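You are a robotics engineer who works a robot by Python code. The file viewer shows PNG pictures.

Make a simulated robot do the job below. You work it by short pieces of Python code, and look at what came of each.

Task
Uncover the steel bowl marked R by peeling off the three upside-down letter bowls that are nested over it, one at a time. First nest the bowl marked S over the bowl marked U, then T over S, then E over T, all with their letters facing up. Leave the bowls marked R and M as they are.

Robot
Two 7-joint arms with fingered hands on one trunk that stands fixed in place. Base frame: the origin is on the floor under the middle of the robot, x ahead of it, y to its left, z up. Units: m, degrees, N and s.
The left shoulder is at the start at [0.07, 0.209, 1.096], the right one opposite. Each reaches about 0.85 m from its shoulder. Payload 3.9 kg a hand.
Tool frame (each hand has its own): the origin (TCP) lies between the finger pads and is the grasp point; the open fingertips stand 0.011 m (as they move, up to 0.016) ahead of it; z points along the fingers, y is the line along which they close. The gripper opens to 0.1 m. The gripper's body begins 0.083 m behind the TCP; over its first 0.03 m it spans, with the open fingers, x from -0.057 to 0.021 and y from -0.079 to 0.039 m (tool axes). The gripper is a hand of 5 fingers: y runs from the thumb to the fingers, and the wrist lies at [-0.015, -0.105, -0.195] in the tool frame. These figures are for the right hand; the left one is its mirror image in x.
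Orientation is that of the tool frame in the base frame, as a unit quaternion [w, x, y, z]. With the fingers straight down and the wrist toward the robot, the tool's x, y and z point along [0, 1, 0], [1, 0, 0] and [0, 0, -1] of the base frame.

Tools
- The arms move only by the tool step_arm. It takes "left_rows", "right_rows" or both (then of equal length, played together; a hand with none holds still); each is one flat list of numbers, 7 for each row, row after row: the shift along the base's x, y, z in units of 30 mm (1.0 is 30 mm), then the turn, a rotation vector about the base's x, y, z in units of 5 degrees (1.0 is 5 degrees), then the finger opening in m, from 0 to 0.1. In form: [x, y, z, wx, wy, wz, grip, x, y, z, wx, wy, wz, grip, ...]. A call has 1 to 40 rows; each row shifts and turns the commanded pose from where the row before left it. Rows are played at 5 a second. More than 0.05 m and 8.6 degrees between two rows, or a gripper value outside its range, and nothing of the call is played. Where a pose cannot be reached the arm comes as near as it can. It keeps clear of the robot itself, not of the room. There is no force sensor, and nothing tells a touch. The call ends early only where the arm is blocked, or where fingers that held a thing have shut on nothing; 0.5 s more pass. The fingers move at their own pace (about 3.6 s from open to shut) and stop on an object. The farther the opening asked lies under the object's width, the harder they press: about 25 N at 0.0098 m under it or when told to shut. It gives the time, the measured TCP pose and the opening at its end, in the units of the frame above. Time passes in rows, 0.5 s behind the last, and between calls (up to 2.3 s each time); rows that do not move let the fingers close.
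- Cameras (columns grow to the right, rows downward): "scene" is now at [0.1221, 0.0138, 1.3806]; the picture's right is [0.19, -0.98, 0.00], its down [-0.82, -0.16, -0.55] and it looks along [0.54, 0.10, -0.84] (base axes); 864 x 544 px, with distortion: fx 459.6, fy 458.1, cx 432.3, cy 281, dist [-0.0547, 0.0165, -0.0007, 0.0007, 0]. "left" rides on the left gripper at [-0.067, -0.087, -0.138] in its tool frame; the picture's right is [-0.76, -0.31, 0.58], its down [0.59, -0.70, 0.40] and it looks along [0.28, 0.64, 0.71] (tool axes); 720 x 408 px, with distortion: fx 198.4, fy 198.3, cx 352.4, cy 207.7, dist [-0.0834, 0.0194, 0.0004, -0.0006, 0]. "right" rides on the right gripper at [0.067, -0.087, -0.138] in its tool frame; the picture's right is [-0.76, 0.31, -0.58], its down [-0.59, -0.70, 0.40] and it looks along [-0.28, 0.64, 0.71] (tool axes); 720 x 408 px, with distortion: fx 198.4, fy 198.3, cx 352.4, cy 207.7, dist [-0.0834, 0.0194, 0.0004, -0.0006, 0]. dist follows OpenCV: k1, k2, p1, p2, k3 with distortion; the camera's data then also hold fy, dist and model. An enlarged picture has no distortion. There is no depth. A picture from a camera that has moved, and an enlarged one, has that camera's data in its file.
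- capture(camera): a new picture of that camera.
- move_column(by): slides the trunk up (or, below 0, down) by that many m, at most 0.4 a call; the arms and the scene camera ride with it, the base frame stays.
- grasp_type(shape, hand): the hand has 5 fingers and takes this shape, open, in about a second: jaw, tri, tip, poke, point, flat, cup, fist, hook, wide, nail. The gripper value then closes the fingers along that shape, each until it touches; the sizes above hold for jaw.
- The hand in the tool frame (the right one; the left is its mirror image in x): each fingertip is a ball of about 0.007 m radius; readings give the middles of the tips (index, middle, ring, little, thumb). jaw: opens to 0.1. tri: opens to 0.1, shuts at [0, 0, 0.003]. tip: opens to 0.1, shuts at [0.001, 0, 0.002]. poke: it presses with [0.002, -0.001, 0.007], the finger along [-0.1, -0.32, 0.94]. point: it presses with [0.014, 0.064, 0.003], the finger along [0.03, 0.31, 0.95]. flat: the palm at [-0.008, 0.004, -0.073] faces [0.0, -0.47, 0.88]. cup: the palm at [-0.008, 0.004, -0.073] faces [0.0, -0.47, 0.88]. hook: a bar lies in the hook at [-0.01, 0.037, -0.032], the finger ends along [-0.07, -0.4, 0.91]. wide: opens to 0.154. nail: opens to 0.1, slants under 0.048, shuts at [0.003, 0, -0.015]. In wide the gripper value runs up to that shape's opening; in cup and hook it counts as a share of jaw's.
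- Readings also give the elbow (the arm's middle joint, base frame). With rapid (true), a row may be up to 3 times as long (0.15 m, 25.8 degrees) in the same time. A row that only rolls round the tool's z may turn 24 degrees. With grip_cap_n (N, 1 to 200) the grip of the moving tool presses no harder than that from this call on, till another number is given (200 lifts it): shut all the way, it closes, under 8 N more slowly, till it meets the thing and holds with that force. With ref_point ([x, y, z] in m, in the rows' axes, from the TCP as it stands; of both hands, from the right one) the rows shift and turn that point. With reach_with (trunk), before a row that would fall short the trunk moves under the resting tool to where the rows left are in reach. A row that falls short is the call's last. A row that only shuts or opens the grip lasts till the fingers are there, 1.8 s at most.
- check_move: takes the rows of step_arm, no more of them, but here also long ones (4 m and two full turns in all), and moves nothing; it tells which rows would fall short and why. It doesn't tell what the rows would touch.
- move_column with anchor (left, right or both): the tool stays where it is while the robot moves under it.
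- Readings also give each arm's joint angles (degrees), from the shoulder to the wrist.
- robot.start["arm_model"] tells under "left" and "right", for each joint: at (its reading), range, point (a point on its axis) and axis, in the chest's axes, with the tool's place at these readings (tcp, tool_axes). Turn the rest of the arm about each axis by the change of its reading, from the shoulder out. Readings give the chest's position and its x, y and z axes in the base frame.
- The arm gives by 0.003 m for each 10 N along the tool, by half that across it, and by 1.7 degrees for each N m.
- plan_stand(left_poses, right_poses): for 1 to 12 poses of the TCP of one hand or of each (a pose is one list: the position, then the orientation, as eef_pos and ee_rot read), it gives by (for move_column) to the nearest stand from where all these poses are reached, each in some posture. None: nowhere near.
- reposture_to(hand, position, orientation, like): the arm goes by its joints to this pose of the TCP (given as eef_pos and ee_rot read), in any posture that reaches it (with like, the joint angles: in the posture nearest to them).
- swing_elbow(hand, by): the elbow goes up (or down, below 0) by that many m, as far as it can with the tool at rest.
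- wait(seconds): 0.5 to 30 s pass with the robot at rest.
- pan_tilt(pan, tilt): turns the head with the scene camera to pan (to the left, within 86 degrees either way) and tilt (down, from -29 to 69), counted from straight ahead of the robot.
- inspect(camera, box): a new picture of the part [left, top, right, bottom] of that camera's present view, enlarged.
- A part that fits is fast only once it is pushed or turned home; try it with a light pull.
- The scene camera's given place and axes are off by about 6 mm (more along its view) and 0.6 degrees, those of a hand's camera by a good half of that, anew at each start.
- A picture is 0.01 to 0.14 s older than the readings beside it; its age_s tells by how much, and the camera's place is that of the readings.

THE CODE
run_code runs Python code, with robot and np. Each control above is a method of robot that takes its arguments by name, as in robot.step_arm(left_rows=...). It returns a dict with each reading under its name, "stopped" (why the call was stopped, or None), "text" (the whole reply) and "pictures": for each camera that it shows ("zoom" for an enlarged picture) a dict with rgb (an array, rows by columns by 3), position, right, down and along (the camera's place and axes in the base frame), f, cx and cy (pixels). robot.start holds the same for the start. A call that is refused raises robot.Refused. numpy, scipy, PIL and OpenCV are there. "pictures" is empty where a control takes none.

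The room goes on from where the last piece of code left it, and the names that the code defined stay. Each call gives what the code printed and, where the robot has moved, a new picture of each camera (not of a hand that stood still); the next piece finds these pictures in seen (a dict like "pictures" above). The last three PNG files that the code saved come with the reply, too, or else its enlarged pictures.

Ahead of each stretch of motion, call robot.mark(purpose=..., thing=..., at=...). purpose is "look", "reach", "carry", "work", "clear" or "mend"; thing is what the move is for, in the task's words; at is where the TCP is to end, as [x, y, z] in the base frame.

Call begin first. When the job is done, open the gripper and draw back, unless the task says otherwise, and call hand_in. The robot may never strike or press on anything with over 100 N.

Request:
begin()

```text
The code runs in /workdir/runs/start0.
time_s: 0.0
left_eef_pos: [0.4043, 0.4427, 1.0534]
left_ee_rot: [0.0, 0.513, 0.858, 0.0]
left_opening: 0.0999
left_shape: jaw
left_fingertips: [[-0.0055, 0.0546, -0.0003], [0.0105, 0.0574, 0.0038], [0.0273, 0.0582, 0.0003], [0.0431, 0.0538, -0.0211], [-0.0004, -0.0584, 0.0035]]
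left_joint angles: [169.6, -19.1, -50.7, 125.5, 66.0, -42.5, -42.9]
left_elbow: [0.1367, 0.1349, 1.3696]
right_eef_pos: [0.5994, 0.0013, 1.0146]
right_ee_rot: [0.001, 0.513, 0.858, -0.001]
right_opening: 0.0999
right_shape: jaw
right_fingertips: [[0.0056, 0.0551, -0.0003], [-0.0103, 0.0572, 0.0043], [-0.0283, 0.0561, 0.0004], [-0.0433, 0.0536, -0.0207], [-0.0002, -0.0586, 0.0033]]
right_joint angles: [153.0, -2.9, 20.9, 91.4, 6.2, -29.8, -1.9]
right_elbow: [0.2258, -0.1851, 1.3386]
trunk travel left (down, up): [-0.737, 0.103]
chest position: [-0.0005, -0.0002, 1.0956]
chest axes: [[1.0, 0.0, 0.0], [0.0, 1.0, 0.0], [0.0, 0.0, 1.0]]
head pan, tilt: [10.9, 56.8]
at 0 s; pictures: scene, right, left
```

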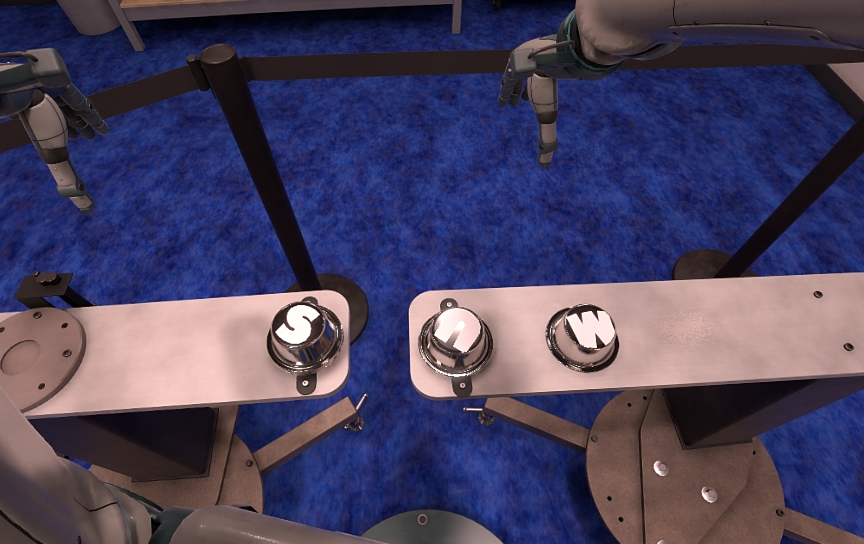

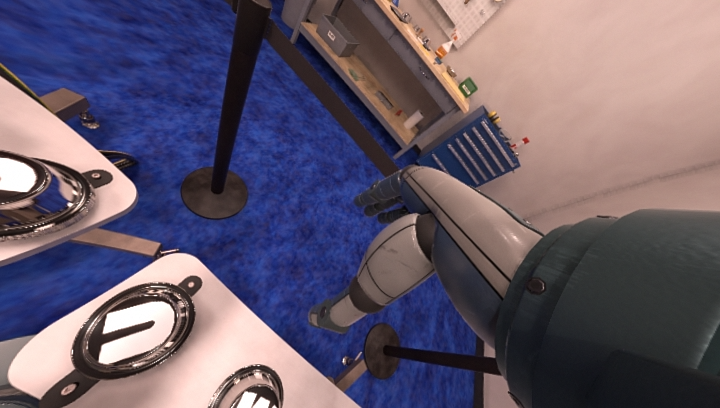

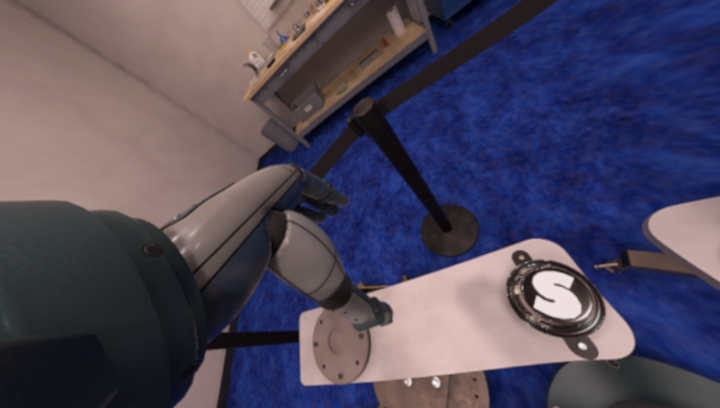

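```python
import cv2, json
from PIL import Image
st=robot.start
for k,v in st.items():
    if k not in('pictures','text'): print(k,v)
for c,p in st['pictures'].items():
    print(c,{k:v for k,v in p.items() if k!='rgb'})
z1=robot.inspect(camera='scene',box=[245,280,365,400])
z2=robot.inspect(camera='scene',box=[395,280,515,400])
z3=robot.inspect(camera='scene',box=[525,280,645,400])
for z in (z1,z2,z3):
    p=z['pictures']['zoom'];print({k:v for k,v in p.items() if k!='rgb'},p['rgb'].shape)
```

```text
stopped None
time_s 0.0
left_eef_pos [0.4043, 0.4427, 1.0534]
left_ee_rot [0.0, 0.513, 0.858, 0.0]
left_opening 0.0999
left_shape jaw
left_fingertips [[-0.0055, 0.0546, -0.0003], [0.0105, 0.0574, 0.0038], [0.0273, 0.0582, 0.0003], [0.0431, 0.0538, -0.0211], [-0.0004, -0.0584, 0.0035]]
left_joint angles [169.6, -19.1, -50.7, 125.5, 66.0, -42.5, -42.9]
left_elbow [0.1367, 0.1349, 1.3696]
right_eef_pos [0.5994, 0.0013, 1.0146]
right_ee_rot [0.001, 0.513, 0.858, -0.001]
right_opening 0.0999
right_shape jaw
right_fingertips [[0.0056, 0.0551, -0.0003], [-0.0103, 0.0572, 0.0043], [-0.0283, 0.0561, 0.0004], [-0.0433, 0.0536, -0.0207], [-0.0002, -0.0586, 0.0033]]
right_joint angles [153.0, -2.9, 20.9, 91.4, 6.2, -29.8, -1.9]
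right_elbow [0.2258, -0.1851, 1.3386]
trunk travel left (down, up) [-0.737, 0.103]
chest position [-0.0005, -0.0002, 1.0956]
chest axes [[1.0, 0.0, 0.0], [0.0, 1.0, 0.0], [0.0, 0.0, 1.0]]
head pan, tilt [10.9, 56.8]
arm_model {'left': {'at': [169.6, -19.1, -50.71, 125.51, 66.0, -42.49, -42.95], 'range': [[-66.0, 170.0], [-23.0, 147.0], [-147.0, 147.0], [2.0, 144.0], [-164.0, 164.0], [-164.0, 164.0], [-172.0, 172.0]], 'point': [[0.07, 0.1395, 0.0], [0.07, 0.2087, 0.0], [0.0847, 0.1804, 0.0803], [0.139, 0.1362, 0.2718], [0.2026, 0.2255, 0.2502], [0.3046, 0.4054, 0.1517], [0.3337, 0.4211, 0.1077]], 'axis': [[0.0, -1.0, 0.0], [-0.9836, 0.0, 0.1806], [-0.1706, 0.3272, -0.9294], [-0.7239, 0.5984, 0.3435], [-0.4451, -0.7854, 0.4302], [0.4494, -0.4782, 0.7546], [-0.5305, -0.2845, 0.7985]], 'slides': [False, False, False, False, False, False, False], 'tcp': [0.4044, 0.442, -0.0433], 'tool_axes': [[-0.4726, 0.8813, 0.0], [0.8813, 0.4726, 0.0002], [0.0002, 0.0001, -1.0]]}, 'right': {'at': [153.04, -2.86, 20.86, 91.43, 6.24, -29.82, -1.94], 'range': [[-66.0, 170.0], [-23.0, 147.0], [-147.0, 147.0], [2.0, 144.0], [-164.0, 164.0], [-164.0, 164.0], [-172.0, 172.0]], 'point': [[0.07, -0.1395, 0.0], [0.07, -0.2088, 0.0], [0.1091, -0.2044, 0.077], [0.2249, -0.1838, 0.2435], [0.3266, -0.1439, 0.2198], [0.513, -0.0628, 0.1141], [0.5421, -0.0471, 0.0702]], 'axis': [[0.0, -1.0, 0.0], [0.8914, 0.0, -0.4533], [0.4527, 0.0499, 0.8902], [-0.3385, 0.9333, 0.1198], [0.8134, 0.3542, -0.4615], [0.6537, -0.6318, -0.4167], [0.5306, 0.284, -0.7986]], 'slides': [False, False, False, False, False, False, False], 'tcp': [0.5986, 0.0001, -0.0809], 'tool_axes': [[-0.4725, 0.8813, -0.0005], [0.8813, 0.4725, 0.0001], [0.0003, -0.0004, -1.0]]}}
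scene {'position': array([0.1221, 0.0138, 1.3806]), 'right': array([ 0.1884, -0.9821,  0.    ]), 'down': array([-0.8218, -0.1576, -0.5476]), 'along': array([ 0.5378,  0.1031, -0.8368]), 'f': 459.6, 'cx': 432.3, 'cy': 281.0, 'fy': 458.1, 'dist': array([-0.0547,  0.0165, -0.0007,  0.0007,  0.    ]), 'model': 'radial', 'age_s': 0.027}
right {'position': array([0.4894, 0.0188, 1.1529]), 'right': array([ 0.6283, -0.5222,  0.5767]), 'down': array([-0.3425, -0.8512, -0.3976]), 'along': array([ 0.6985,  0.0524, -0.7137]), 'f': 198.4, 'cx': 352.4, 'cy': 207.7, 'fy': 198.3, 'dist': array([-0.0834,  0.0194,  0.0004, -0.0006,  0.    ]), 'model': 'radial', 'age_s': 0.02}
left {'position': array([0.3582, 0.3428, 1.1916]), 'right': array([ 0.0868, -0.8119, -0.5772]), 'down': array([-0.8981,  0.187 , -0.3981]), 'along': array([ 0.4312,  0.553 , -0.713 ]), 'f': 198.4, 'cx': 352.4, 'cy': 207.7, 'fy': 198.3, 'dist': array([-0.0834,  0.0194,  0.0004, -0.0006,  0.    ]), 'model': 'radial', 'age_s': 0.028}
{'position': array([0.1221, 0.0138, 1.3806]), 'right': array([ 0.1884, -0.9821,  0.    ]), 'down': array([-0.8218, -0.1576, -0.5476]), 'along': array([ 0.5378,  0.1031, -0.8368]), 'f': 2049.4, 'cx': 1005.5, 'cy': 4.1, 'age_s': 0.027} (544, 864, 3)
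{'position': array([0.1221, 0.0138, 1.3806]), 'right': array([ 0.1884, -0.9821,  0.    ]), 'down': array([-0.8218, -0.1576, -0.5476]), 'along': array([ 0.5378,  0.1031, -0.8368]), 'f': 2064.1, 'cx': 329.4, 'cy': 4.5, 'age_s': 0.027} (544, 864, 3)
{'position': array([0.1221, 0.0138, 1.3806]), 'right': array([ 0.1884, -0.9821,  0.    ]), 'down': array([-0.8218, -0.1576, -0.5476]), 'along': array([ 0.5378,  0.1031, -0.8368]), 'f': 2046.5, 'cx': -255.1, 'cy': 4.1, 'age_s': 0.027} (544, 864, 3)
at 0 s; pictures: 002_zoom.png, 003_zoom.png, 004_zoom.png
```

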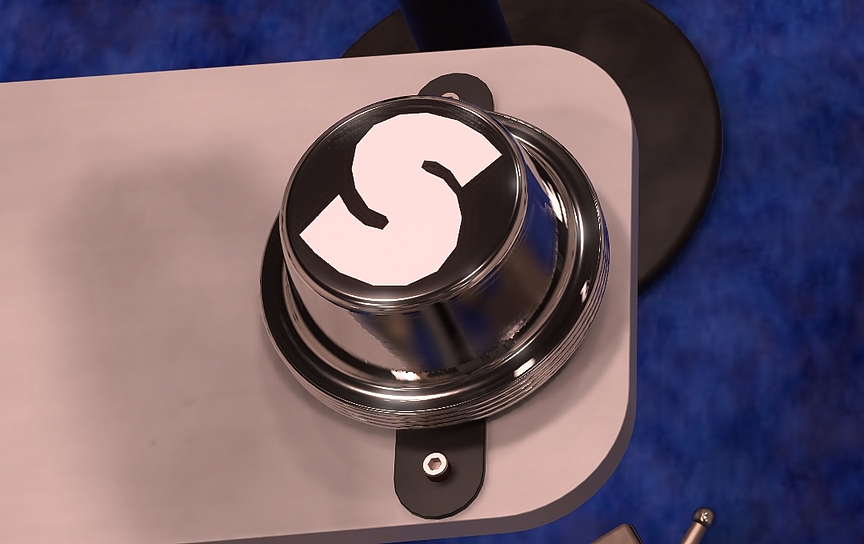

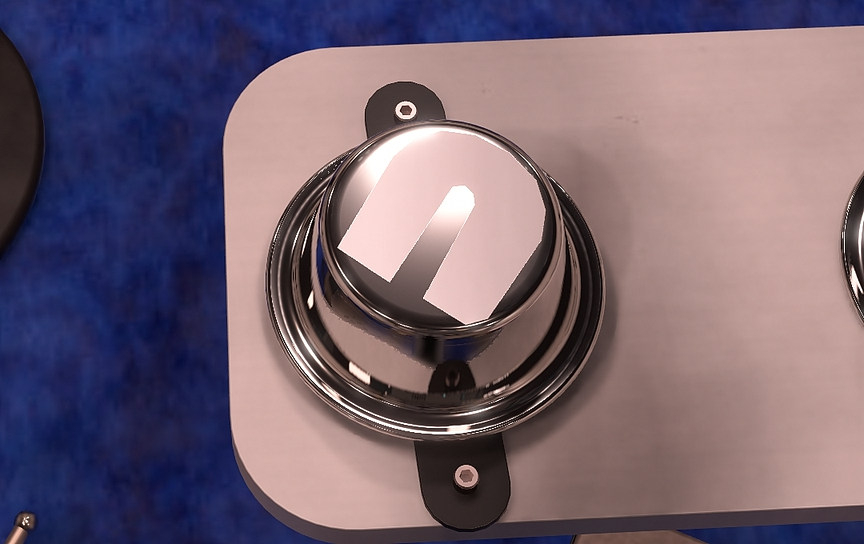

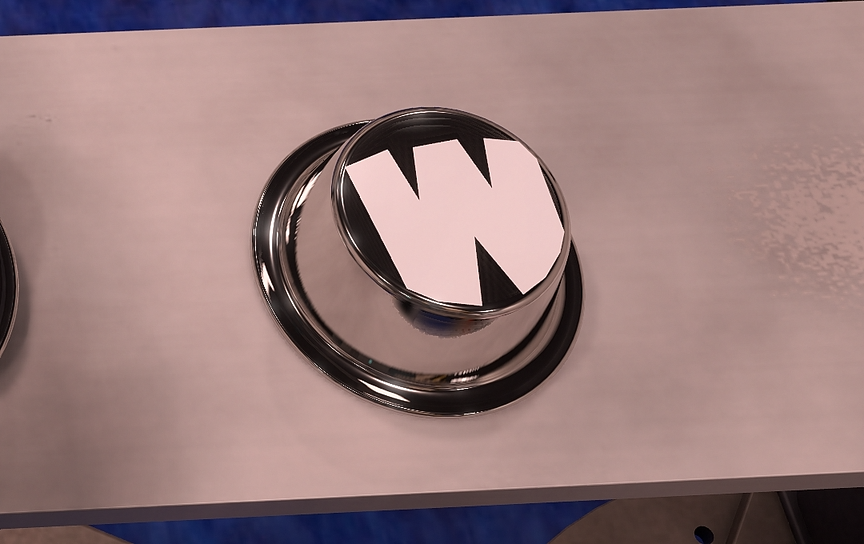

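```python
ZS=z1['pictures']['zoom'];ZU=z2['pictures']['zoom'];ZM=z3['pictures']['zoom']
LS=robot.inspect(camera='left',box=[490,240,630,370])['pictures']['zoom']
RU=robot.inspect(camera='right',box=[40,265,220,408])['pictures']['zoom']
RS=robot.inspect(camera='right',box=[0,130,140,260])['pictures']['zoom']
for p in (LS,RU,RS): print({k:v for k,v in p.items() if k!='rgb'},p['rgb'].shape)
```

```text
{'position': array([0.3582, 0.3428, 1.1916]), 'right': array([ 0.0868, -0.8119, -0.5772]), 'down': array([-0.8981,  0.187 , -0.3981]), 'along': array([ 0.4312,  0.553 , -0.713 ]), 'f': 564.3, 'cx': -278.3, 'cy': -95.7, 'age_s': 0.028} (411, 720, 3)
{'position': array([0.4894, 0.0188, 1.1529]), 'right': array([ 0.6283, -0.5222,  0.5767]), 'down': array([-0.3425, -0.8512, -0.3976]), 'along': array([ 0.6985,  0.0524, -0.7137]), 'f': 513.2, 'cx': 974.0, 'cy': -154.5, 'age_s': 0.02} (411, 720, 3)
{'position': array([0.4894, 0.0188, 1.1529]), 'right': array([ 0.6283, -0.5222,  0.5767]), 'down': array([-0.3425, -0.8512, -0.3976]), 'along': array([ 0.6985,  0.0524, -0.7137]), 'f': 575.0, 'cx': 1230.4, 'cy': 246.4, 'age_s': 0.02} (411, 720, 3)
at 0 s; pictures: 005_zoom.png, 006_zoom.png, 007_zoom.png
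```

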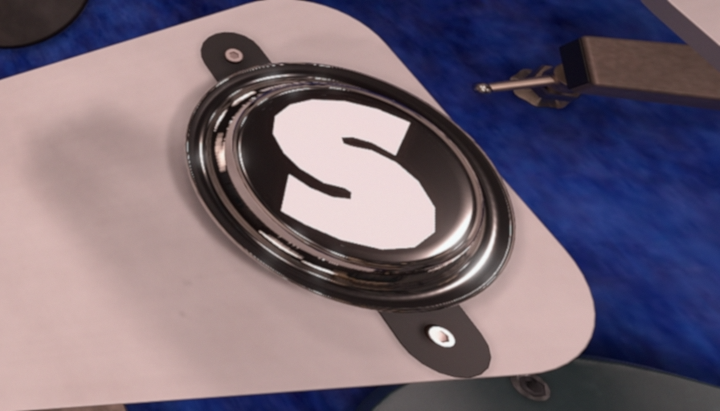

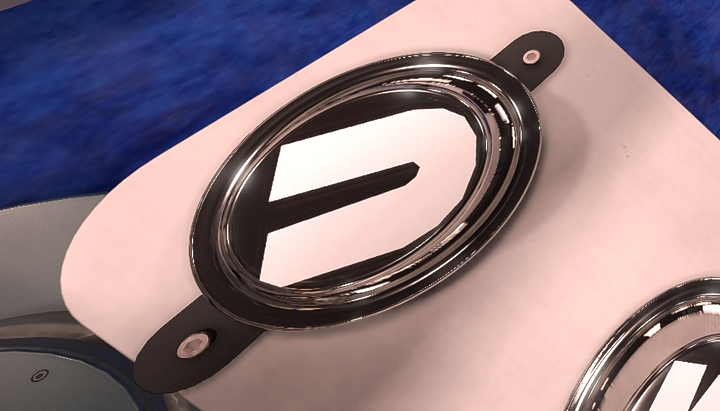

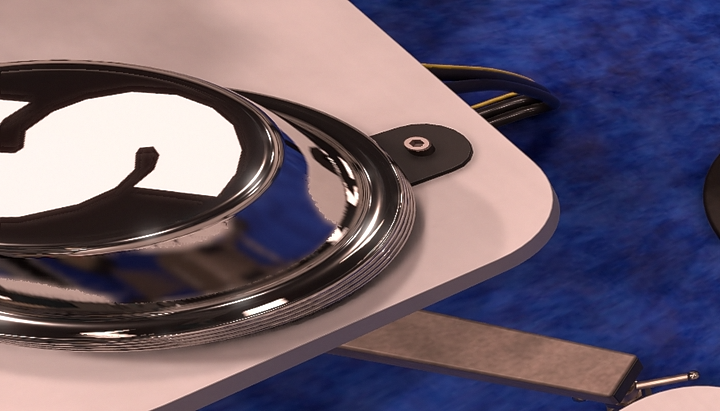

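```python
def ray(p,u,v):
    if 'dist' in p and p.get('dist') is not None:
        K=np.array([[p['f'],0,p['cx']],[0,p.get('fy',p['f']),p['cy']],[0,0,1]])
        x,y=cv2.undistortPoints(np.array([[[u,v]]],float),K,np.array(p['dist']))[0,0]
    else:
        x=(u-p['cx'])/p['f'];y=(v-p['cy'])/p['f']
    d=x*np.array(p['right'])+y*np.array(p['down'])+np.array(p['along'])
    return np.array(p['position']),d/np.linalg.norm(d)
def proj(p,X):
    X=np.atleast_2d(X)-np.array(p['position'])
    c=np.stack([X@np.array(p['right']),X@np.array(p['down']),X@np.array(p['along'])],1)
    if 'dist' in p and p.get('dist') is not None:
        K=np.array([[p['f'],0,p['cx']],[0,p.get('fy',p['f']),p['cy']],[0,0,1]])
        return cv2.projectPoints(c,np.zeros(3),np.zeros(3),K,np.array(p['dist']))[0][:,0]
    return np.stack([c[:,0]/c[:,2]*p['f']+p['cx'],c[:,1]/c[:,2]*p['f']+p['cy']],1)
def tri(obs):
    A=np.zeros((3,3));b=np.zeros(3);rs=[ray(*o) for o in obs]
    for o,d in rs:
        M=np.eye(3)-np.outer(d,d);A+=M;b+=M@o
    X=np.linalg.solve(A,b)
    return X,[round(float(np.linalg.norm(np.cross(X-o,d))),4) for o,d in rs]
def onz(p,u,v,z):
    o,d=ray(p,u,v);return o+d*(z-o[2])/d[2]
np.set_printoptions(precision=4,suppress=True,linewidth=160)
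for n,o in dict(s1=[(ZS,502,154),(LS,411,122),(RS,220,196)],s2=[(ZS,463,187),(LS,396,155),(RS,134,187)],s3=[(ZS,300,235),(LS,281,210)],s4=[(ZS,339,195),(LS,288,174)],
  sb1=[(ZS,435,464),(LS,441,337)],sb2=[(ZS,450,99),(LS,233,55),(RS,418,144)],
  u1=[(ZU,338,247),(RU,281,146)],u2=[(ZU,391,282),(RU,268,202)],u3=[(ZU,423,298),(RU,267,234)],u4=[(ZU,466,187),(RU,418,167)],
  ub1=[(ZU,405,110),(RU,532,57)],ub2=[(ZU,466,476),(RU,193,346)]).items():
    print(n,*tri(o))
```

```text
s1 [0.4101 0.244  0.7861] [0.0064, 0.0048, 0.0022]
s2 [0.3957 0.2526 0.7864] [0.0066, 0.005, 0.0023]
s3 [0.3709 0.2987 0.7822] [0.0053, 0.0053]
s4 [0.3874 0.2919 0.7811] [0.0055, 0.0055]
sb1 [0.3233 0.2497 0.7252] [0.0052, 0.0052]
sb2 [0.4547 0.292  0.7295] [0.0078, 0.0061, 0.0025]
u1 [0.4146 0.0705 0.7855] [0.0035, 0.0035]
u2 [0.4059 0.052  0.7847] [0.0038, 0.0038]
u3 [0.4024 0.0411 0.7842] [0.0037, 0.0037]
u4 [0.4437 0.0343 0.7851] [0.0042, 0.0042]
ub1 [0.494  0.0608 0.7416] [0.0033, 0.0033]
ub2 [0.3649 0.0188 0.7365] [0.0036, 0.0036]
at 0 s; pictures: none, as the robot has not moved
```

```python
ZHL=robot.inspect(camera='scene',box=[0,40,180,230])['pictures']['zoom']
ZHR=robot.inspect(camera='scene',box=[470,20,620,180])['pictures']['zoom']
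LH=robot.inspect(camera='left',box=[220,150,420,345])['pictures']['zoom']
def q2R(q):
    from scipy.spatial.transform import Rotation as Rr
    return Rr.from_quat([q[1],q[2],q[3],q[0]]).as_matrix()
from scipy.spatial.transform import Rotation as Rot
def tips(s,h):
    return np.array(s[h+'_eef_pos'])+np.array(s[h+'_fingertips'])@q2R(s[h+'_ee_rot']).T
def draw_tips(p,T,name,r=0.007):
    im=np.ascontiguousarray(p['rgb']).copy()
    for X in T:
        u,v=proj(p,X)[0];d=(X-p['position'])@p['along']
        cv2.circle(im,(int(u),int(v)),int(r*p['f']/d),(0,255,0),1,cv2.LINE_AA)
    Image.fromarray(im).save(name)
draw_tips(ZHL,tips(st,'left'),'a.png');draw_tips(ZHR,tips(st,'right'),'b.png');draw_tips(LH,tips(st,'left'),'c.png')
```

```text
at 0 s; pictures: a.png, b.png, c.png
```

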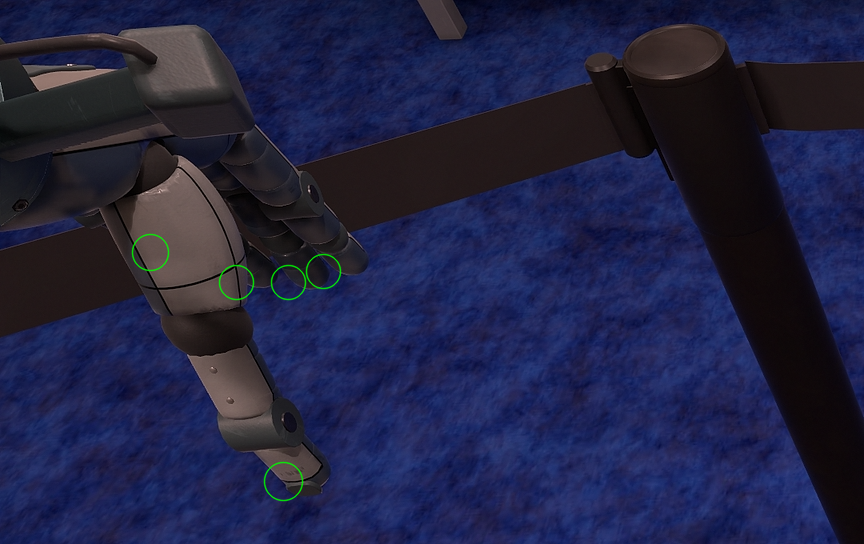

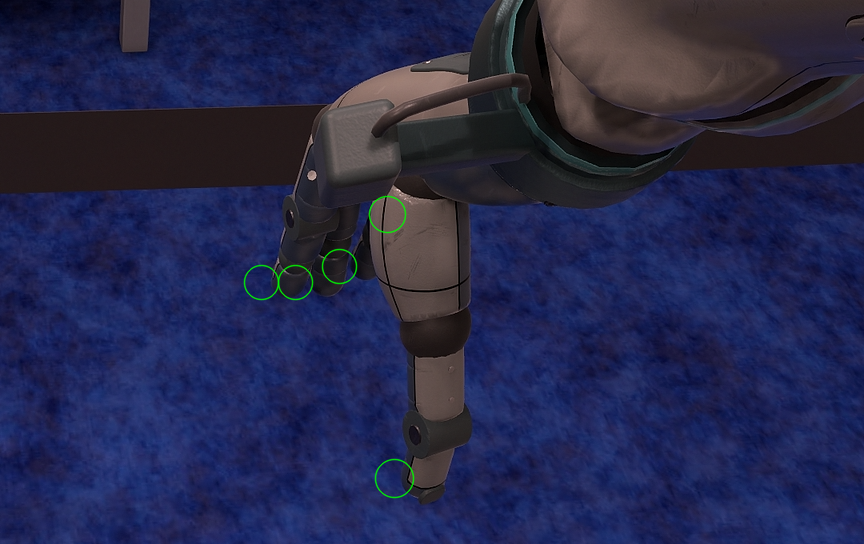

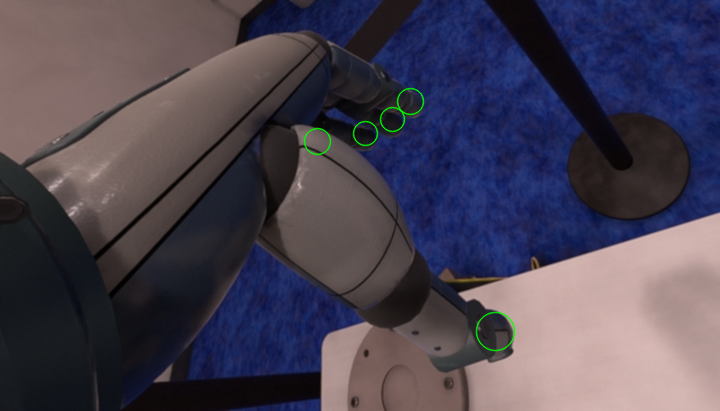

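```python
def zoomat(cam,X,half,P=None):
    P=P or cur[cam]
    u,v=proj(P,X)[0];H,W=P['rgb'].shape[:2]
    b=[max(0,u-half),max(0,v-half),min(W,u+half),min(H,v+half)]
    return robot.inspect(camera=cam,box=[int(round(x)) for x in b])['pictures']['zoom']
cur=dict(st['pictures'])
def bright(im,g=0.55): return (255*(im/255.)**g).astype(np.uint8)
TL=tips(st,'left');TR=tips(st,'right')
A1=zoomat('scene',(TL[0]+TL[4])/2,52);A2=zoomat('scene',(TR[0]+TR[4])/2,45)
A3=zoomat('left',TL[1],34);A4=zoomat('left',TL[4],34);A5=zoomat('right',TR[1],34);A6=zoomat('right',TR[4],34)
def dt(p,T):
    im=bright(p['rgb']).copy()
    for X in T:
        u,v=proj(p,X)[0];d=(X-p['position'])@p['along']
        cv2.circle(im,(int(u),int(v)),int(0.007*p['f']/d),(0,255,0),1,cv2.LINE_AA)
    return im
Image.fromarray(dt(A1,TL)).save('a.png');Image.fromarray(dt(A2,TR)).save('b.png')
Image.fromarray(np.vstack([np.hstack([dt(A3,TL),dt(A4,TL)]),np.hstack([dt(A5,TR),dt(A6,TR)])])).save('c.png')
print(proj(A1,TL),proj(A2,TR),proj(A3,TL),proj(A4,TL),proj(A5,TR),proj(A6,TR),sep='\n')
```

```text
[[468.6742  90.8408]
 [403.0286 112.6006]
 [308.8051 112.3797]
 [150.7746  56.288 ]
 [395.3092 477.8301]]
[[315.1459 110.0236]
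 [376.4949 109.1486]
 [456.6001  81.2019]
 [541.2349 -12.3647]
 [553.8789 461.4923]]
[[419.0008 155.5889]
 [363.1937 207.9924]
 [283.2976 251.2255]
 [137.4996 276.5129]
 [674.4954 849.188 ]]
[[ 121.2378 -445.078 ]
 [  69.4795 -396.4765]
 [  -4.62   -356.38  ]
 [-139.8401 -332.9272]
 [ 358.1958  198.1994]]
[[305.221  152.6262]
 [357.6299 208.0653]
 [441.3905 261.2097]
 [584.5661 276.5597]
 [ 60.2184 848.6351]]
[[ 591.0205 -449.0796]
 [ 639.768  -397.5135]
 [ 717.677  -348.0819]
 [ 850.8502 -333.8043]
 [ 363.1341  198.3052]]
at 0 s; pictures: a.png, b.png, c.png
```

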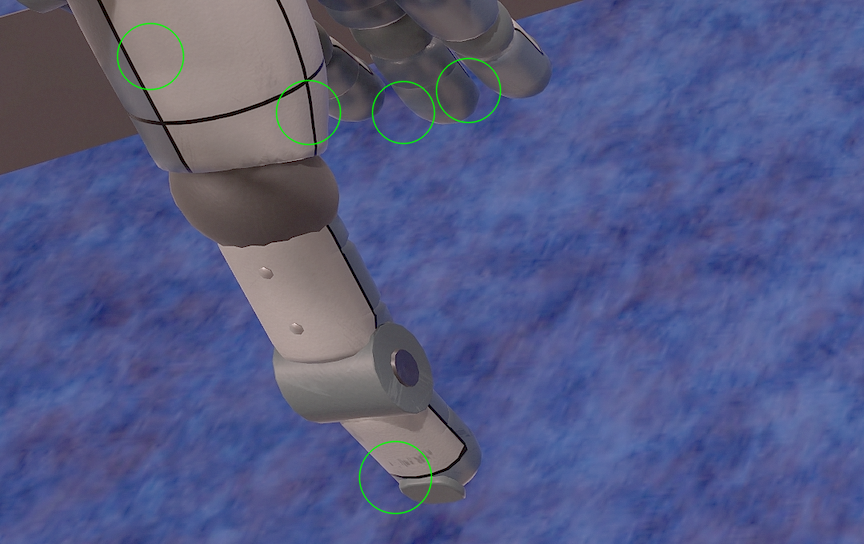

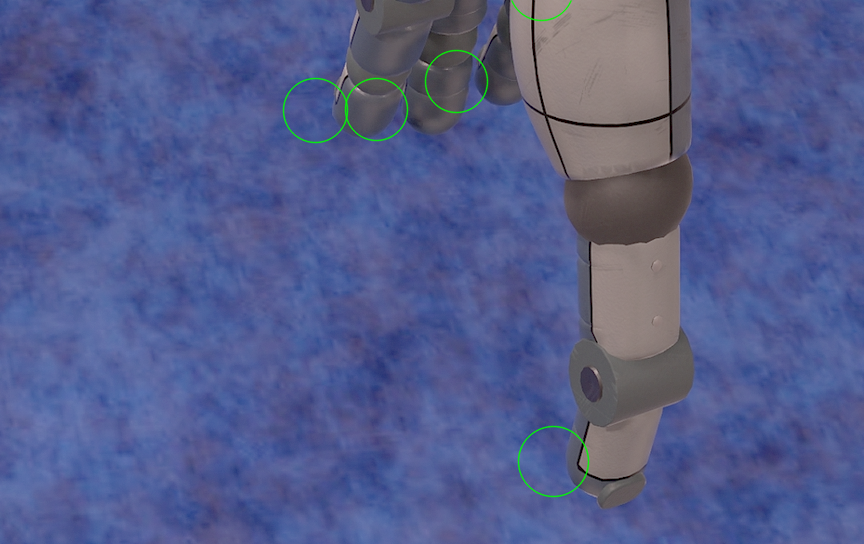

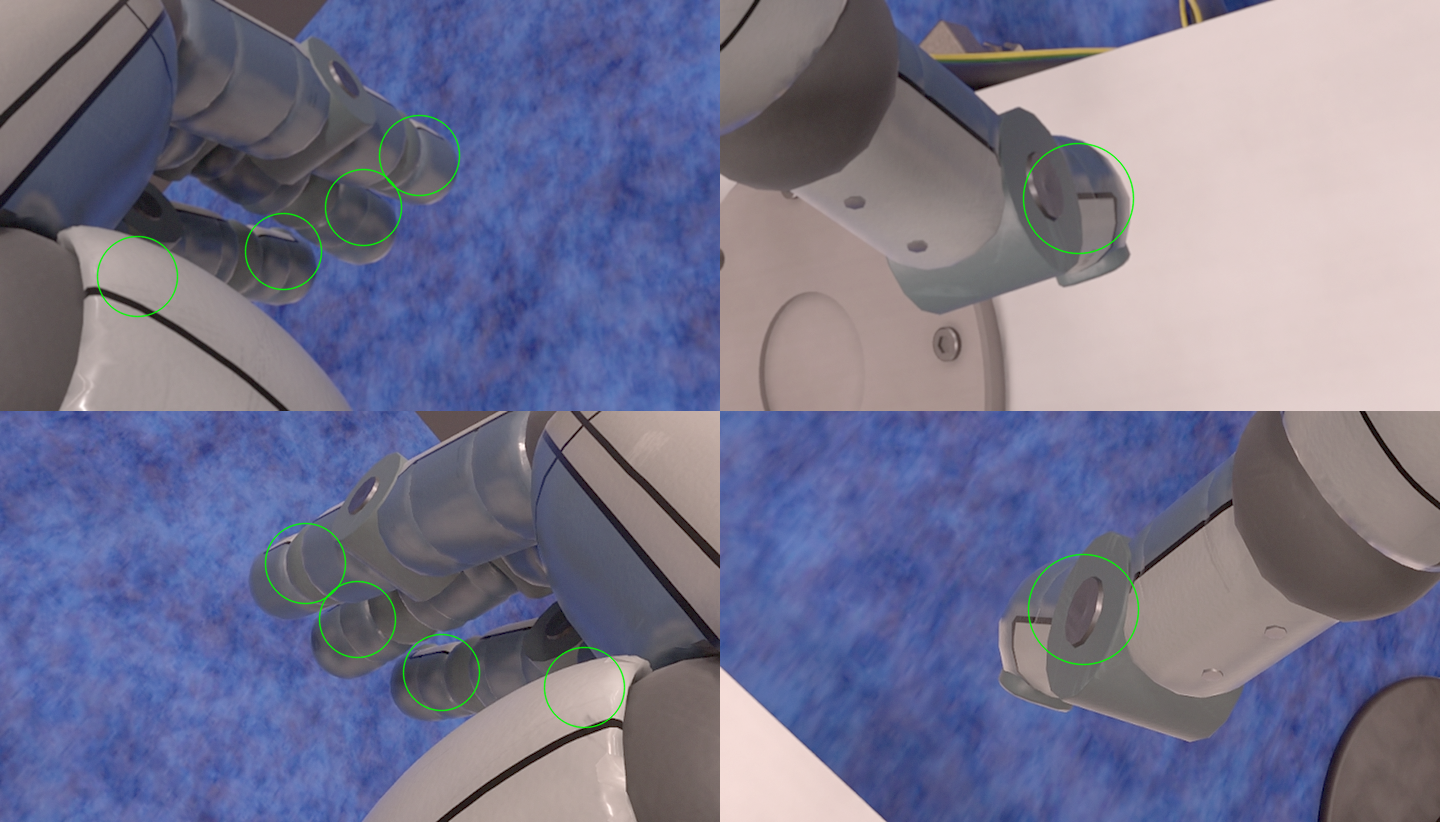

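```python
def ortho(p,x0,x1,y0,y1,z,res):
    xs=np.arange(x1,x0,-res);ys=np.arange(y1,y0,-res)
    Y,X=np.meshgrid(ys,xs);P=np.stack([X.ravel(),Y.ravel(),np.full(X.size,z)],1)
    Q=P-np.array(p['position'])
    c=np.stack([Q@p['right'],Q@p['down'],Q@p['along']],1)
    x=c[:,0]/c[:,2];y=c[:,1]/c[:,2];bad=(c[:,2]<0.01)
    if p.get('dist') is not None:
        k1,k2,p1,p2,k3=p['dist'];r2=x*x+y*y;s=1+k1*r2+k2*r2*r2
        x,y=x*s+2*p1*x*y+p2*(r2+2*x*x),y*s+p1*(r2+2*y*y)+2*p2*x*y
    u=x*p['f']+p['cx'];v=y*p.get('fy',p['f'])+p['cy'];u[bad]=-99
    return cv2.remap(p['rgb'],u.reshape(X.shape).astype(np.float32),v.reshape(X.shape).astype(np.float32),cv2.INTER_LINEAR),xs,ys
FS=robot.inspect(camera='scene',box=[200,70,700,380])['pictures']['zoom']
FL=robot.inspect(camera='left',box=[380,80,680,270])['pictures']['zoom']
FR=robot.inspect(camera='right',box=[60,90,420,340])['pictures']['zoom']
O={}
for n,p in dict(s=FS,l=FL,r=FR).items():
    O[n],xs,ys=ortho(p,0.7,2.0,-0.5,1.1,0,0.003)
Image.fromarray(bright(np.hstack([O['s'],O['l'],O['r']]),0.7)).save('a.png')
```

```text
at 0 s; pictures: a.png
```

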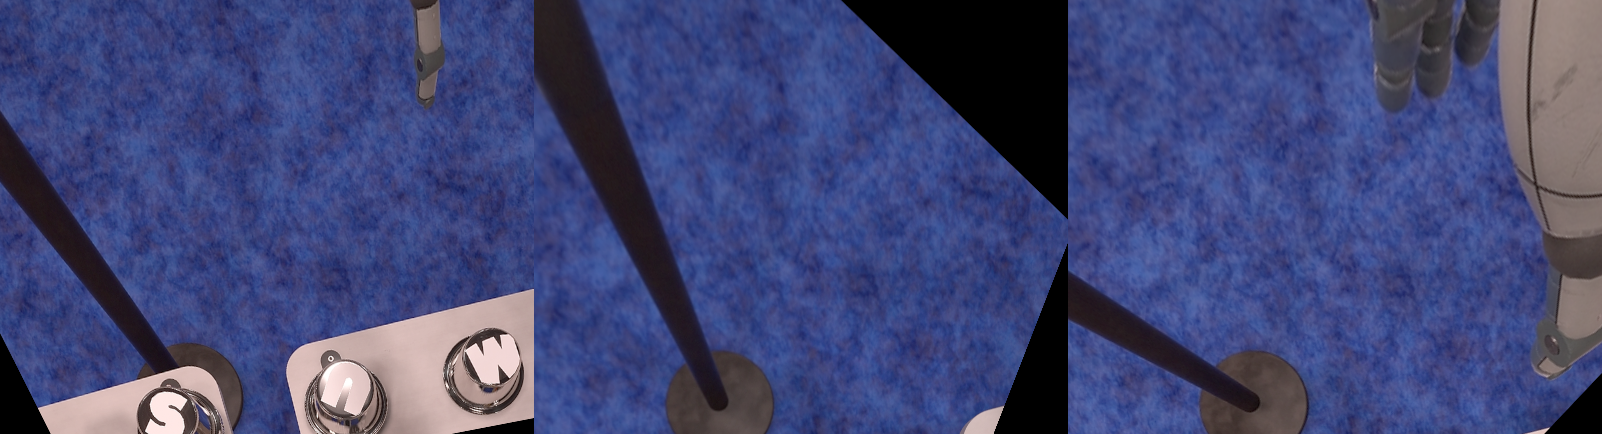

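```python
from scipy.optimize import least_squares
def floor_matches(pa,pb,box=(0.7,2.0,-0.5,1.1),res=0.003,step=40,w=24,s=18,thr=0.8):
    Oa,xs,ys=ortho(pa,*box,0,res);Ob,_,_=ortho(pb,*box,0,res)
    def prep(o):
        g=o[...,2].astype(np.float32);m=(o[...,2].astype(int)>o[...,0].astype(int)+12)
        return cv2.GaussianBlur(g,(0,0),1.2)-cv2.GaussianBlur(g,(0,0),8),m
    ga,ma=prep(Oa);gb,mb=prep(Ob);out=[]
    for i in range(w+s,len(xs)-w-s,step):
        for j in range(w+s,len(ys)-w-s,step):
            if ma[i-w-6:i+w+6,j-w-6:j+w+6].mean()<0.99 or mb[i-w-6:i+w+6,j-w-6:j+w+6].mean()<0.99: continue
            r=cv2.matchTemplate(gb[i-w-s:i+w+s+1,j-w-s:j+w+s+1],ga[i-w:i+w+1,j-w:j+w+1],cv2.TM_CCOEFF_NORMED)
            _,mx,_,(a,b)=cv2.minMaxLoc(r)
            if mx<thr or a in(0,2*s) or b in (0,2*s): continue
            da=(r[b,a-1]-r[b,a+1])/(2*(r[b,a-1]-2*r[b,a]+r[b,a+1]));db=(r[b-1,a]-r[b+1,a])/(2*(r[b-1,a]-2*r[b,a]+r[b+1,a]))
            Xa=np.array([xs[i],ys[j],0]);Xb=Xa-res*np.array([b+db-s,a+da-s,0])
            out.append([(pa,*proj(pa,Xa)[0]),(pb,*proj(pb,Xb)[0])])
    return out
for p in (ZS,ZU,ZM,A1,A2,FS,ZHL,ZHR): p['cam']='scene'
for p in (LS,A3,A4,FL,LH): p['cam']='left'
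for p in (RU,RS,A5,A6,FR): p['cam']='right'
for c in cur: cur[c]['cam']=c
floor=floor_matches(FS,FL)+floor_matches(FS,FR)+floor_matches(FL,FR);print(len(floor))
free=dict(s1=[(ZS,502,154),(LS,411,122),(RS,220,196)],s2=[(ZS,463,187),(LS,396,155),(RS,134,187)],s3=[(ZS,300,235),(LS,281,210)],s4=[(ZS,339,195),(LS,288,174)],
  sb1=[(ZS,435,464),(LS,441,337)],sb2=[(LS,233,55),(RS,418,144)],
  u1=[(ZU,338,247),(RU,281,146)],u2=[(ZU,391,282),(RU,268,202)],u3=[(ZU,423,298),(RU,267,234)],
  ub1=[(ZU,405,110),(RU,532,57)],ub2=[(ZU,466,476),(RU,193,346)],
  tl1=[(A1,406,368),(A4,325,186)],tl2=[(A1,265,272),(A4,134,202)],tl3=[(A1,296,328),(A4,197,246)],
  tr1=[(A2,590,384),(A6,364,200)],tr2=[(A2,657,265),(A6,556,220)],tr3=[(A2,657,321),(A6,493,264)])
known=[(A1,519,66,TL[0]),(A1,446,92,TL[1]),(A1,352,90,TL[2]),(A1,444,457,TL[4]),(A2,366,106,TR[0]),(A2,438,103,TR[1]),(A2,505,74,TR[2]),(A2,604,461,TR[4]),
 (A3,421,165,TL[0]),(A3,358,226,TL[1]),(A3,279,267,TL[2]),(A4,355,207,TL[4]),(A5,289,167,TR[0]),(A5,350,229,TR[1]),(A5,429,271,TR[2]),(A6,333,217,TR[4])]
CI={'scene':0,'left':1,'right':2}
def corr(p,x=None):
    x=CAL if x is None else x
    e=x[6*CI[p['cam']]:6*CI[p['cam']]+6]
    R=np.stack([p['right'],p['down'],p['along']],1)
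    q=dict(p);q['position']=np.array(p['position'])+R@e[:3];R2=R@Rot.from_rotvec(e[3:]).as_matrix()
    q['right'],q['down'],q['along']=R2.T;return q
SIG=np.array([.006,.006,.009,.01,.01,.01]+[.0035,.0035,.005,.006,.006,.006]*2)
def resid(x,parts=False):
    cache={}
    def C(p):
        if id(p) not in cache: cache[id(p)]=corr(p,x)
        return cache[id(p)]
    r1=[];r2=[];r3=[]
    for m in floor:
        a=onz(C(m[0][0]),*m[0][1:],x[18]);b=onz(C(m[1][0]),*m[1][1:],x[18]);r1+=list((a-b)[:2]/0.004)
    for n,o in free.items():
        oo=[(C(p),u,v) for p,u,v in o];X,_=tri(oo)
        for q in oo:
            a,d=ray(*q);r2+=list(np.cross(X-a,d)/0.0004)
    for p,u,v,X in known:
        a,d=ray(C(p),u,v);r3+=list(np.cross(X-a,d)/0.002)
    if parts: return [np.sqrt(np.mean(np.square(r))) for r in (r1,r2,r3)]
    return np.r_[r1,r2,r3,x[:18]/SIG,x[18]/0.003]
sol=least_squares(resid,np.zeros(19),x_scale=0.01);CAL=sol.x
print(CAL[:18].reshape(3,6),CAL[18],resid(CAL,True))
print(np.sqrt(np.diag(np.linalg.inv(sol.jac.T@sol.jac)))[:18].reshape(3,6))
for n,o in free.items(): print(n,*tri([(corr(p),u,v) for p,u,v in o]))
for p,u,v,X in known: print(p['cam'],proj(corr(p),X)[0]-[u,v])
```

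```text
148
[[-0.0052 -0.0011  0.0018 -0.0041 -0.0056 -0.0098]
 [ 0.0001 -0.0014 -0.0022  0.0048 -0.0003 -0.0004]
 [ 0.0018 -0.0018 -0.0007  0.0045  0.0026 -0.0032]] -0.00032904753437008053 [np.float64(0.098692333065727), np.float64(0.21166238824465627), np.float64(0.32006478602197075)]
[[0.002  0.0018 0.0013 0.0029 0.0028 0.002 ]
 [0.0009 0.0009 0.0018 0.0029 0.0029 0.0021]
 [0.0009 0.0009 0.0017 0.0028 0.0031 0.0021]]
s1 [0.4096 0.2464 0.7862] [0.0002, 0.0002, 0.0002]
s2 [0.3951 0.255  0.7862] [0.0001, 0.0001, 0.0001]
s3 [0.3684 0.3005 0.7857] [0.0001, 0.0001]
s4 [0.3847 0.2938 0.7854] [0.0, 0.0]
sb1 [0.3215 0.2517 0.7288] [0.0002, 0.0002]
sb2 [0.4541 0.2951 0.7277] [0.0001, 0.0001]
u1 [0.4154 0.0756 0.7765] [0.0001, 0.0001]
u2 [0.4066 0.0567 0.7764] [0.0003, 0.0003]
u3 [0.4032 0.0455 0.7764] [0.0001, 0.0001]
ub1 [0.4975 0.0666 0.7285] [0.0004, 0.0004]
ub2 [0.3654 0.0225 0.7289] [0.0001, 0.0001]
tl1 [0.3556 0.4066 1.0727] [0.0, 0.0]
tl2 [0.3529 0.4141 1.0973] [0.0001, 0.0001]
tl3 [0.3492 0.413  1.0876] [0.0001, 0.0001]
tr1 [ 0.5414 -0.0195  1.034 ] [0.0001, 0.0001]
tr2 [ 0.5463 -0.0262  1.0583] [0.0001, 0.0001]
tr3 [ 0.5433 -0.0286  1.0486] [0.0, 0.0]
scene [-7.267   3.2879]
scene [ 0.0992 -1.4429]
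scene [ 0.4385 -0.3881]
scene [-5.6965 -0.2986]
scene [ 1.1483 -3.7783]
scene [-9.4171 -1.2171]
scene [4.5689 0.2445]
scene [ 2.4106 -2.6476]
left [-1.7598  4.9546]
left [ 5.9776 -4.5786]
left [ 5.836  -2.9061]
left [-0.2296 -0.0956]
right [2.8481 1.369 ]
right [-5.6521 -5.6438]
right [-1.2624  5.5185]
right [11.4949 -1.5902]
at 0 s; pictures: none, as the robot has not moved
```

```python
def fitc(obs,z=None):
    def f(x):
        zz=x[3] if z is None else z
        return [np.linalg.norm(onz(corr(p),u,v,zz)[:2]-x[:2])-x[2] for p,u,v in obs]
    X0=np.mean([onz(corr(p),u,v,z or 0.75) for p,u,v in obs],0)
    s=least_squares(f,[X0[0],X0[1],0.05,0.75][:4 if z is None else 3]);return s.x,np.abs(s.fun).max()
print('U flange',fitc([(ZU,265,285),(ZU,606,285),(ZU,440,441),(ZU,310,174),(ZU,315,392),(ZU,560,392),(RU,190,252),(RU,542,130),(RU,440,52),(RU,285,331)]))
print('S flange',fitc([(ZS,260,282),(ZS,560,141),(ZS,300,380),(LS,186,140),(LS,515,215),(LS,295,63),(LS,405,311),(RS,300,107)]))
print('S top',fitc([(ZS,280,222),(ZS,527,185),(ZS,425,96),(ZS,385,313),(RS,283,150),(RS,45,61),(RS,60,254)]))
print('U top',fitc([(ZU,318,228),(ZU,566,228),(ZU,442,120),(ZU,442,337)],z=0.774))
def circ(im,p,c,r,z,col=(0,255,0)):
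    t=np.linspace(0,2*np.pi,90);P=np.stack([c[0]+r*np.cos(t),c[1]+r*np.sin(t),np.full(90,z)],1)
    for u,v in proj(corr(p),P): cv2.circle(im,(int(round(u)),int(round(v))),1,col,-1)
Z6=zoomat('scene',[0.388,0.27,0.75],44);Z6['cam']='scene'
Z7=zoomat('scene',[0.431,0.04,0.75],44);Z7['cam']='scene'
Image.fromarray(bright(Z6['rgb'],0.7)).save('a.png');Image.fromarray(bright(Z7['rgb'],0.7)).save('b.png')
```

```text
U flange (array([0.4316, 0.0446, 0.0585, 0.7331]), np.float64(0.0005601693629165155))
S flange (array([0.3877, 0.2726, 0.0584, 0.7415]), np.float64(0.0007675062440488309))
S top (array([0.3879, 0.2732, 0.0396, 0.7832]), np.float64(0.0002501241553161532))
U top (array([0.4311, 0.044 , 0.04  ]), np.float64(0.000514601721876437))
at 0 s; pictures: a.png, b.png
```

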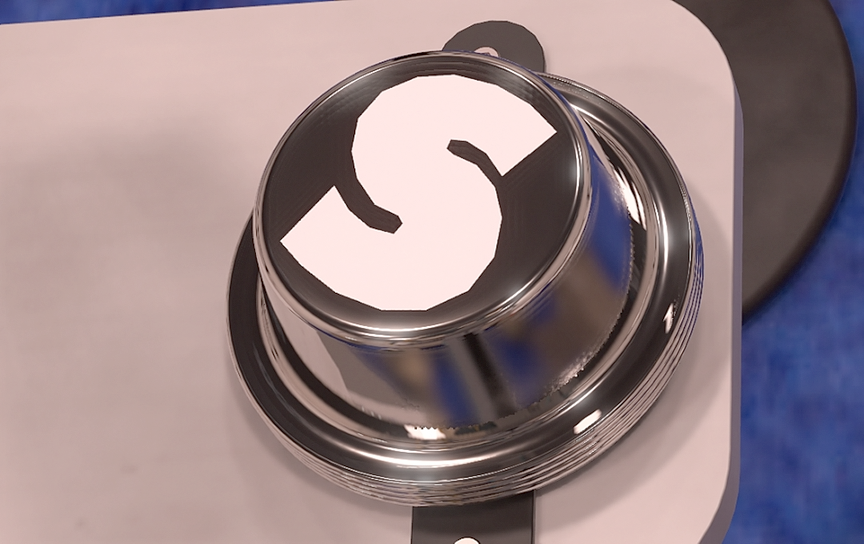

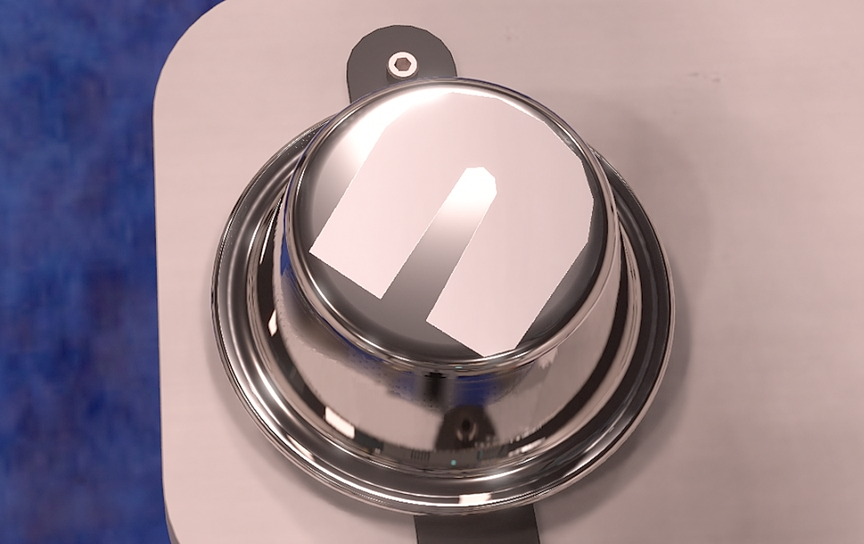

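```python
CS=np.array([0.3878,0.2732]);CU=np.array([0.4315,0.0445])
def Ryaw(a):
    a=np.radians(a);y=np.array([np.cos(a),np.sin(a),0]);z=np.array([0,0,-1.]);return np.stack([np.cross(y,z),y,z],1)
def R2q(R):
    q=Rot.from_matrix(R).as_quat();return [q[3],q[0],q[1],q[2]]
def rows_from(poses,p0,R0):
    out=[]
    for p,R,g in poses:
        out+=list((np.array(p)-p0)/0.03)+list(np.degrees(Rot.from_matrix(R@R0.T).as_rotvec())/5)+[g];p0=np.array(p);R0=R
    return [float(x) for x in out]
p0=np.array(st['left_eef_pos']);R0=q2R(st['left_ee_rot'])
for yaw in (28,0,-20,-40,-60,-80):
    R=Ryaw(yaw)
    P=[([*CS,0.83],R,.1),([*CS,0.76],R,.1),([*CS,0.83],R,.1),([*CU,0.83],R,.1),([*CU,0.757],R,.1)]
    r=robot.check_move(left_rows=rows_from(P,p0,R0))
    print(yaw,r['text'])
print({k:v for k,v in r.items() if k!='text'})
```

```text
28 left hand would fall short: row 1, 2, 3, 4, 5 (row 1: the arm would meet the robot's body; short by 0.266 m and 0.0 degrees; another posture of the arm reaches the last pose; with reach_with the robot looks for a place from which the rows are in reach)
left fingertips at the last pose, as now bent (base frame): [[0.483, 0.064, 0.756], [0.477, 0.08, 0.752], [0.47, 0.096, 0.756], [0.459, 0.107, 0.777], [0.38, 0.017, 0.753]]
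0 left hand would fall short: row 1, 2, 3, 4, 5 (row 1: the arm would meet the robot's body; short by 0.241 m and 25.0 degrees; another posture of the arm reaches the last pose; with reach_with the robot looks for a place from which the rows are in reach)
left fingertips at the last pose, as now bent (base frame): [[0.487, 0.038, 0.756], [0.489, 0.055, 0.752], [0.49, 0.072, 0.756], [0.486, 0.087, 0.777], [0.374, 0.044, 0.753]]
-20 left hand would fall short: row 4, 5 (row 4: the arm would meet the robot's body; short by 0.041 m and 0.0 degrees; another posture of the arm reaches the last pose; with reach_with the robot looks for a place from which the rows are in reach)
left fingertips at the last pose, as now bent (base frame): [[0.481, 0.019, 0.756], [0.489, 0.035, 0.752], [0.496, 0.05, 0.756], [0.497, 0.066, 0.777], [0.377, 0.064, 0.753]]
-40 left hand would fall short: row 5 (row 5: the arm would meet the robot's body; short by 0.047 m and 0.0 degrees; another posture of the arm reaches the last pose; with reach_with the robot looks for a place from which the rows are in reach)
left fingertips at the last pose, as now bent (base frame): [[0.47, 0.004, 0.756], [0.482, 0.016, 0.752], [0.494, 0.028, 0.756], [0.501, 0.042, 0.777], [0.387, 0.081, 0.753]]
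-60 every row is in reach
left fingertips at the last pose, as now bent (base frame): [[0.454, -0.007, 0.756], [0.47, 0.0, 0.752], [0.485, 0.007, 0.756], [0.496, 0.018, 0.777], [0.403, 0.094, 0.753]]
-80 every row is in reach
left fingertips at the last pose, as now bent (base frame): [[0.435, -0.011, 0.756], [0.452, -0.01, 0.752], [0.469, -0.009, 0.756], [0.483, -0.002, 0.777], [0.422, 0.101, 0.753]]
{'stopped': None, 'every row is in reach': '', 'left fingertips at the last pose, as now bent (base frame)': [[0.435, -0.011, 0.756], [0.452, -0.01, 0.752], [0.469, -0.009, 0.756], [0.483, -0.002, 0.777], [0.422, 0.101, 0.753]], 'pictures': {}}
at 0 s; pictures: scene
```

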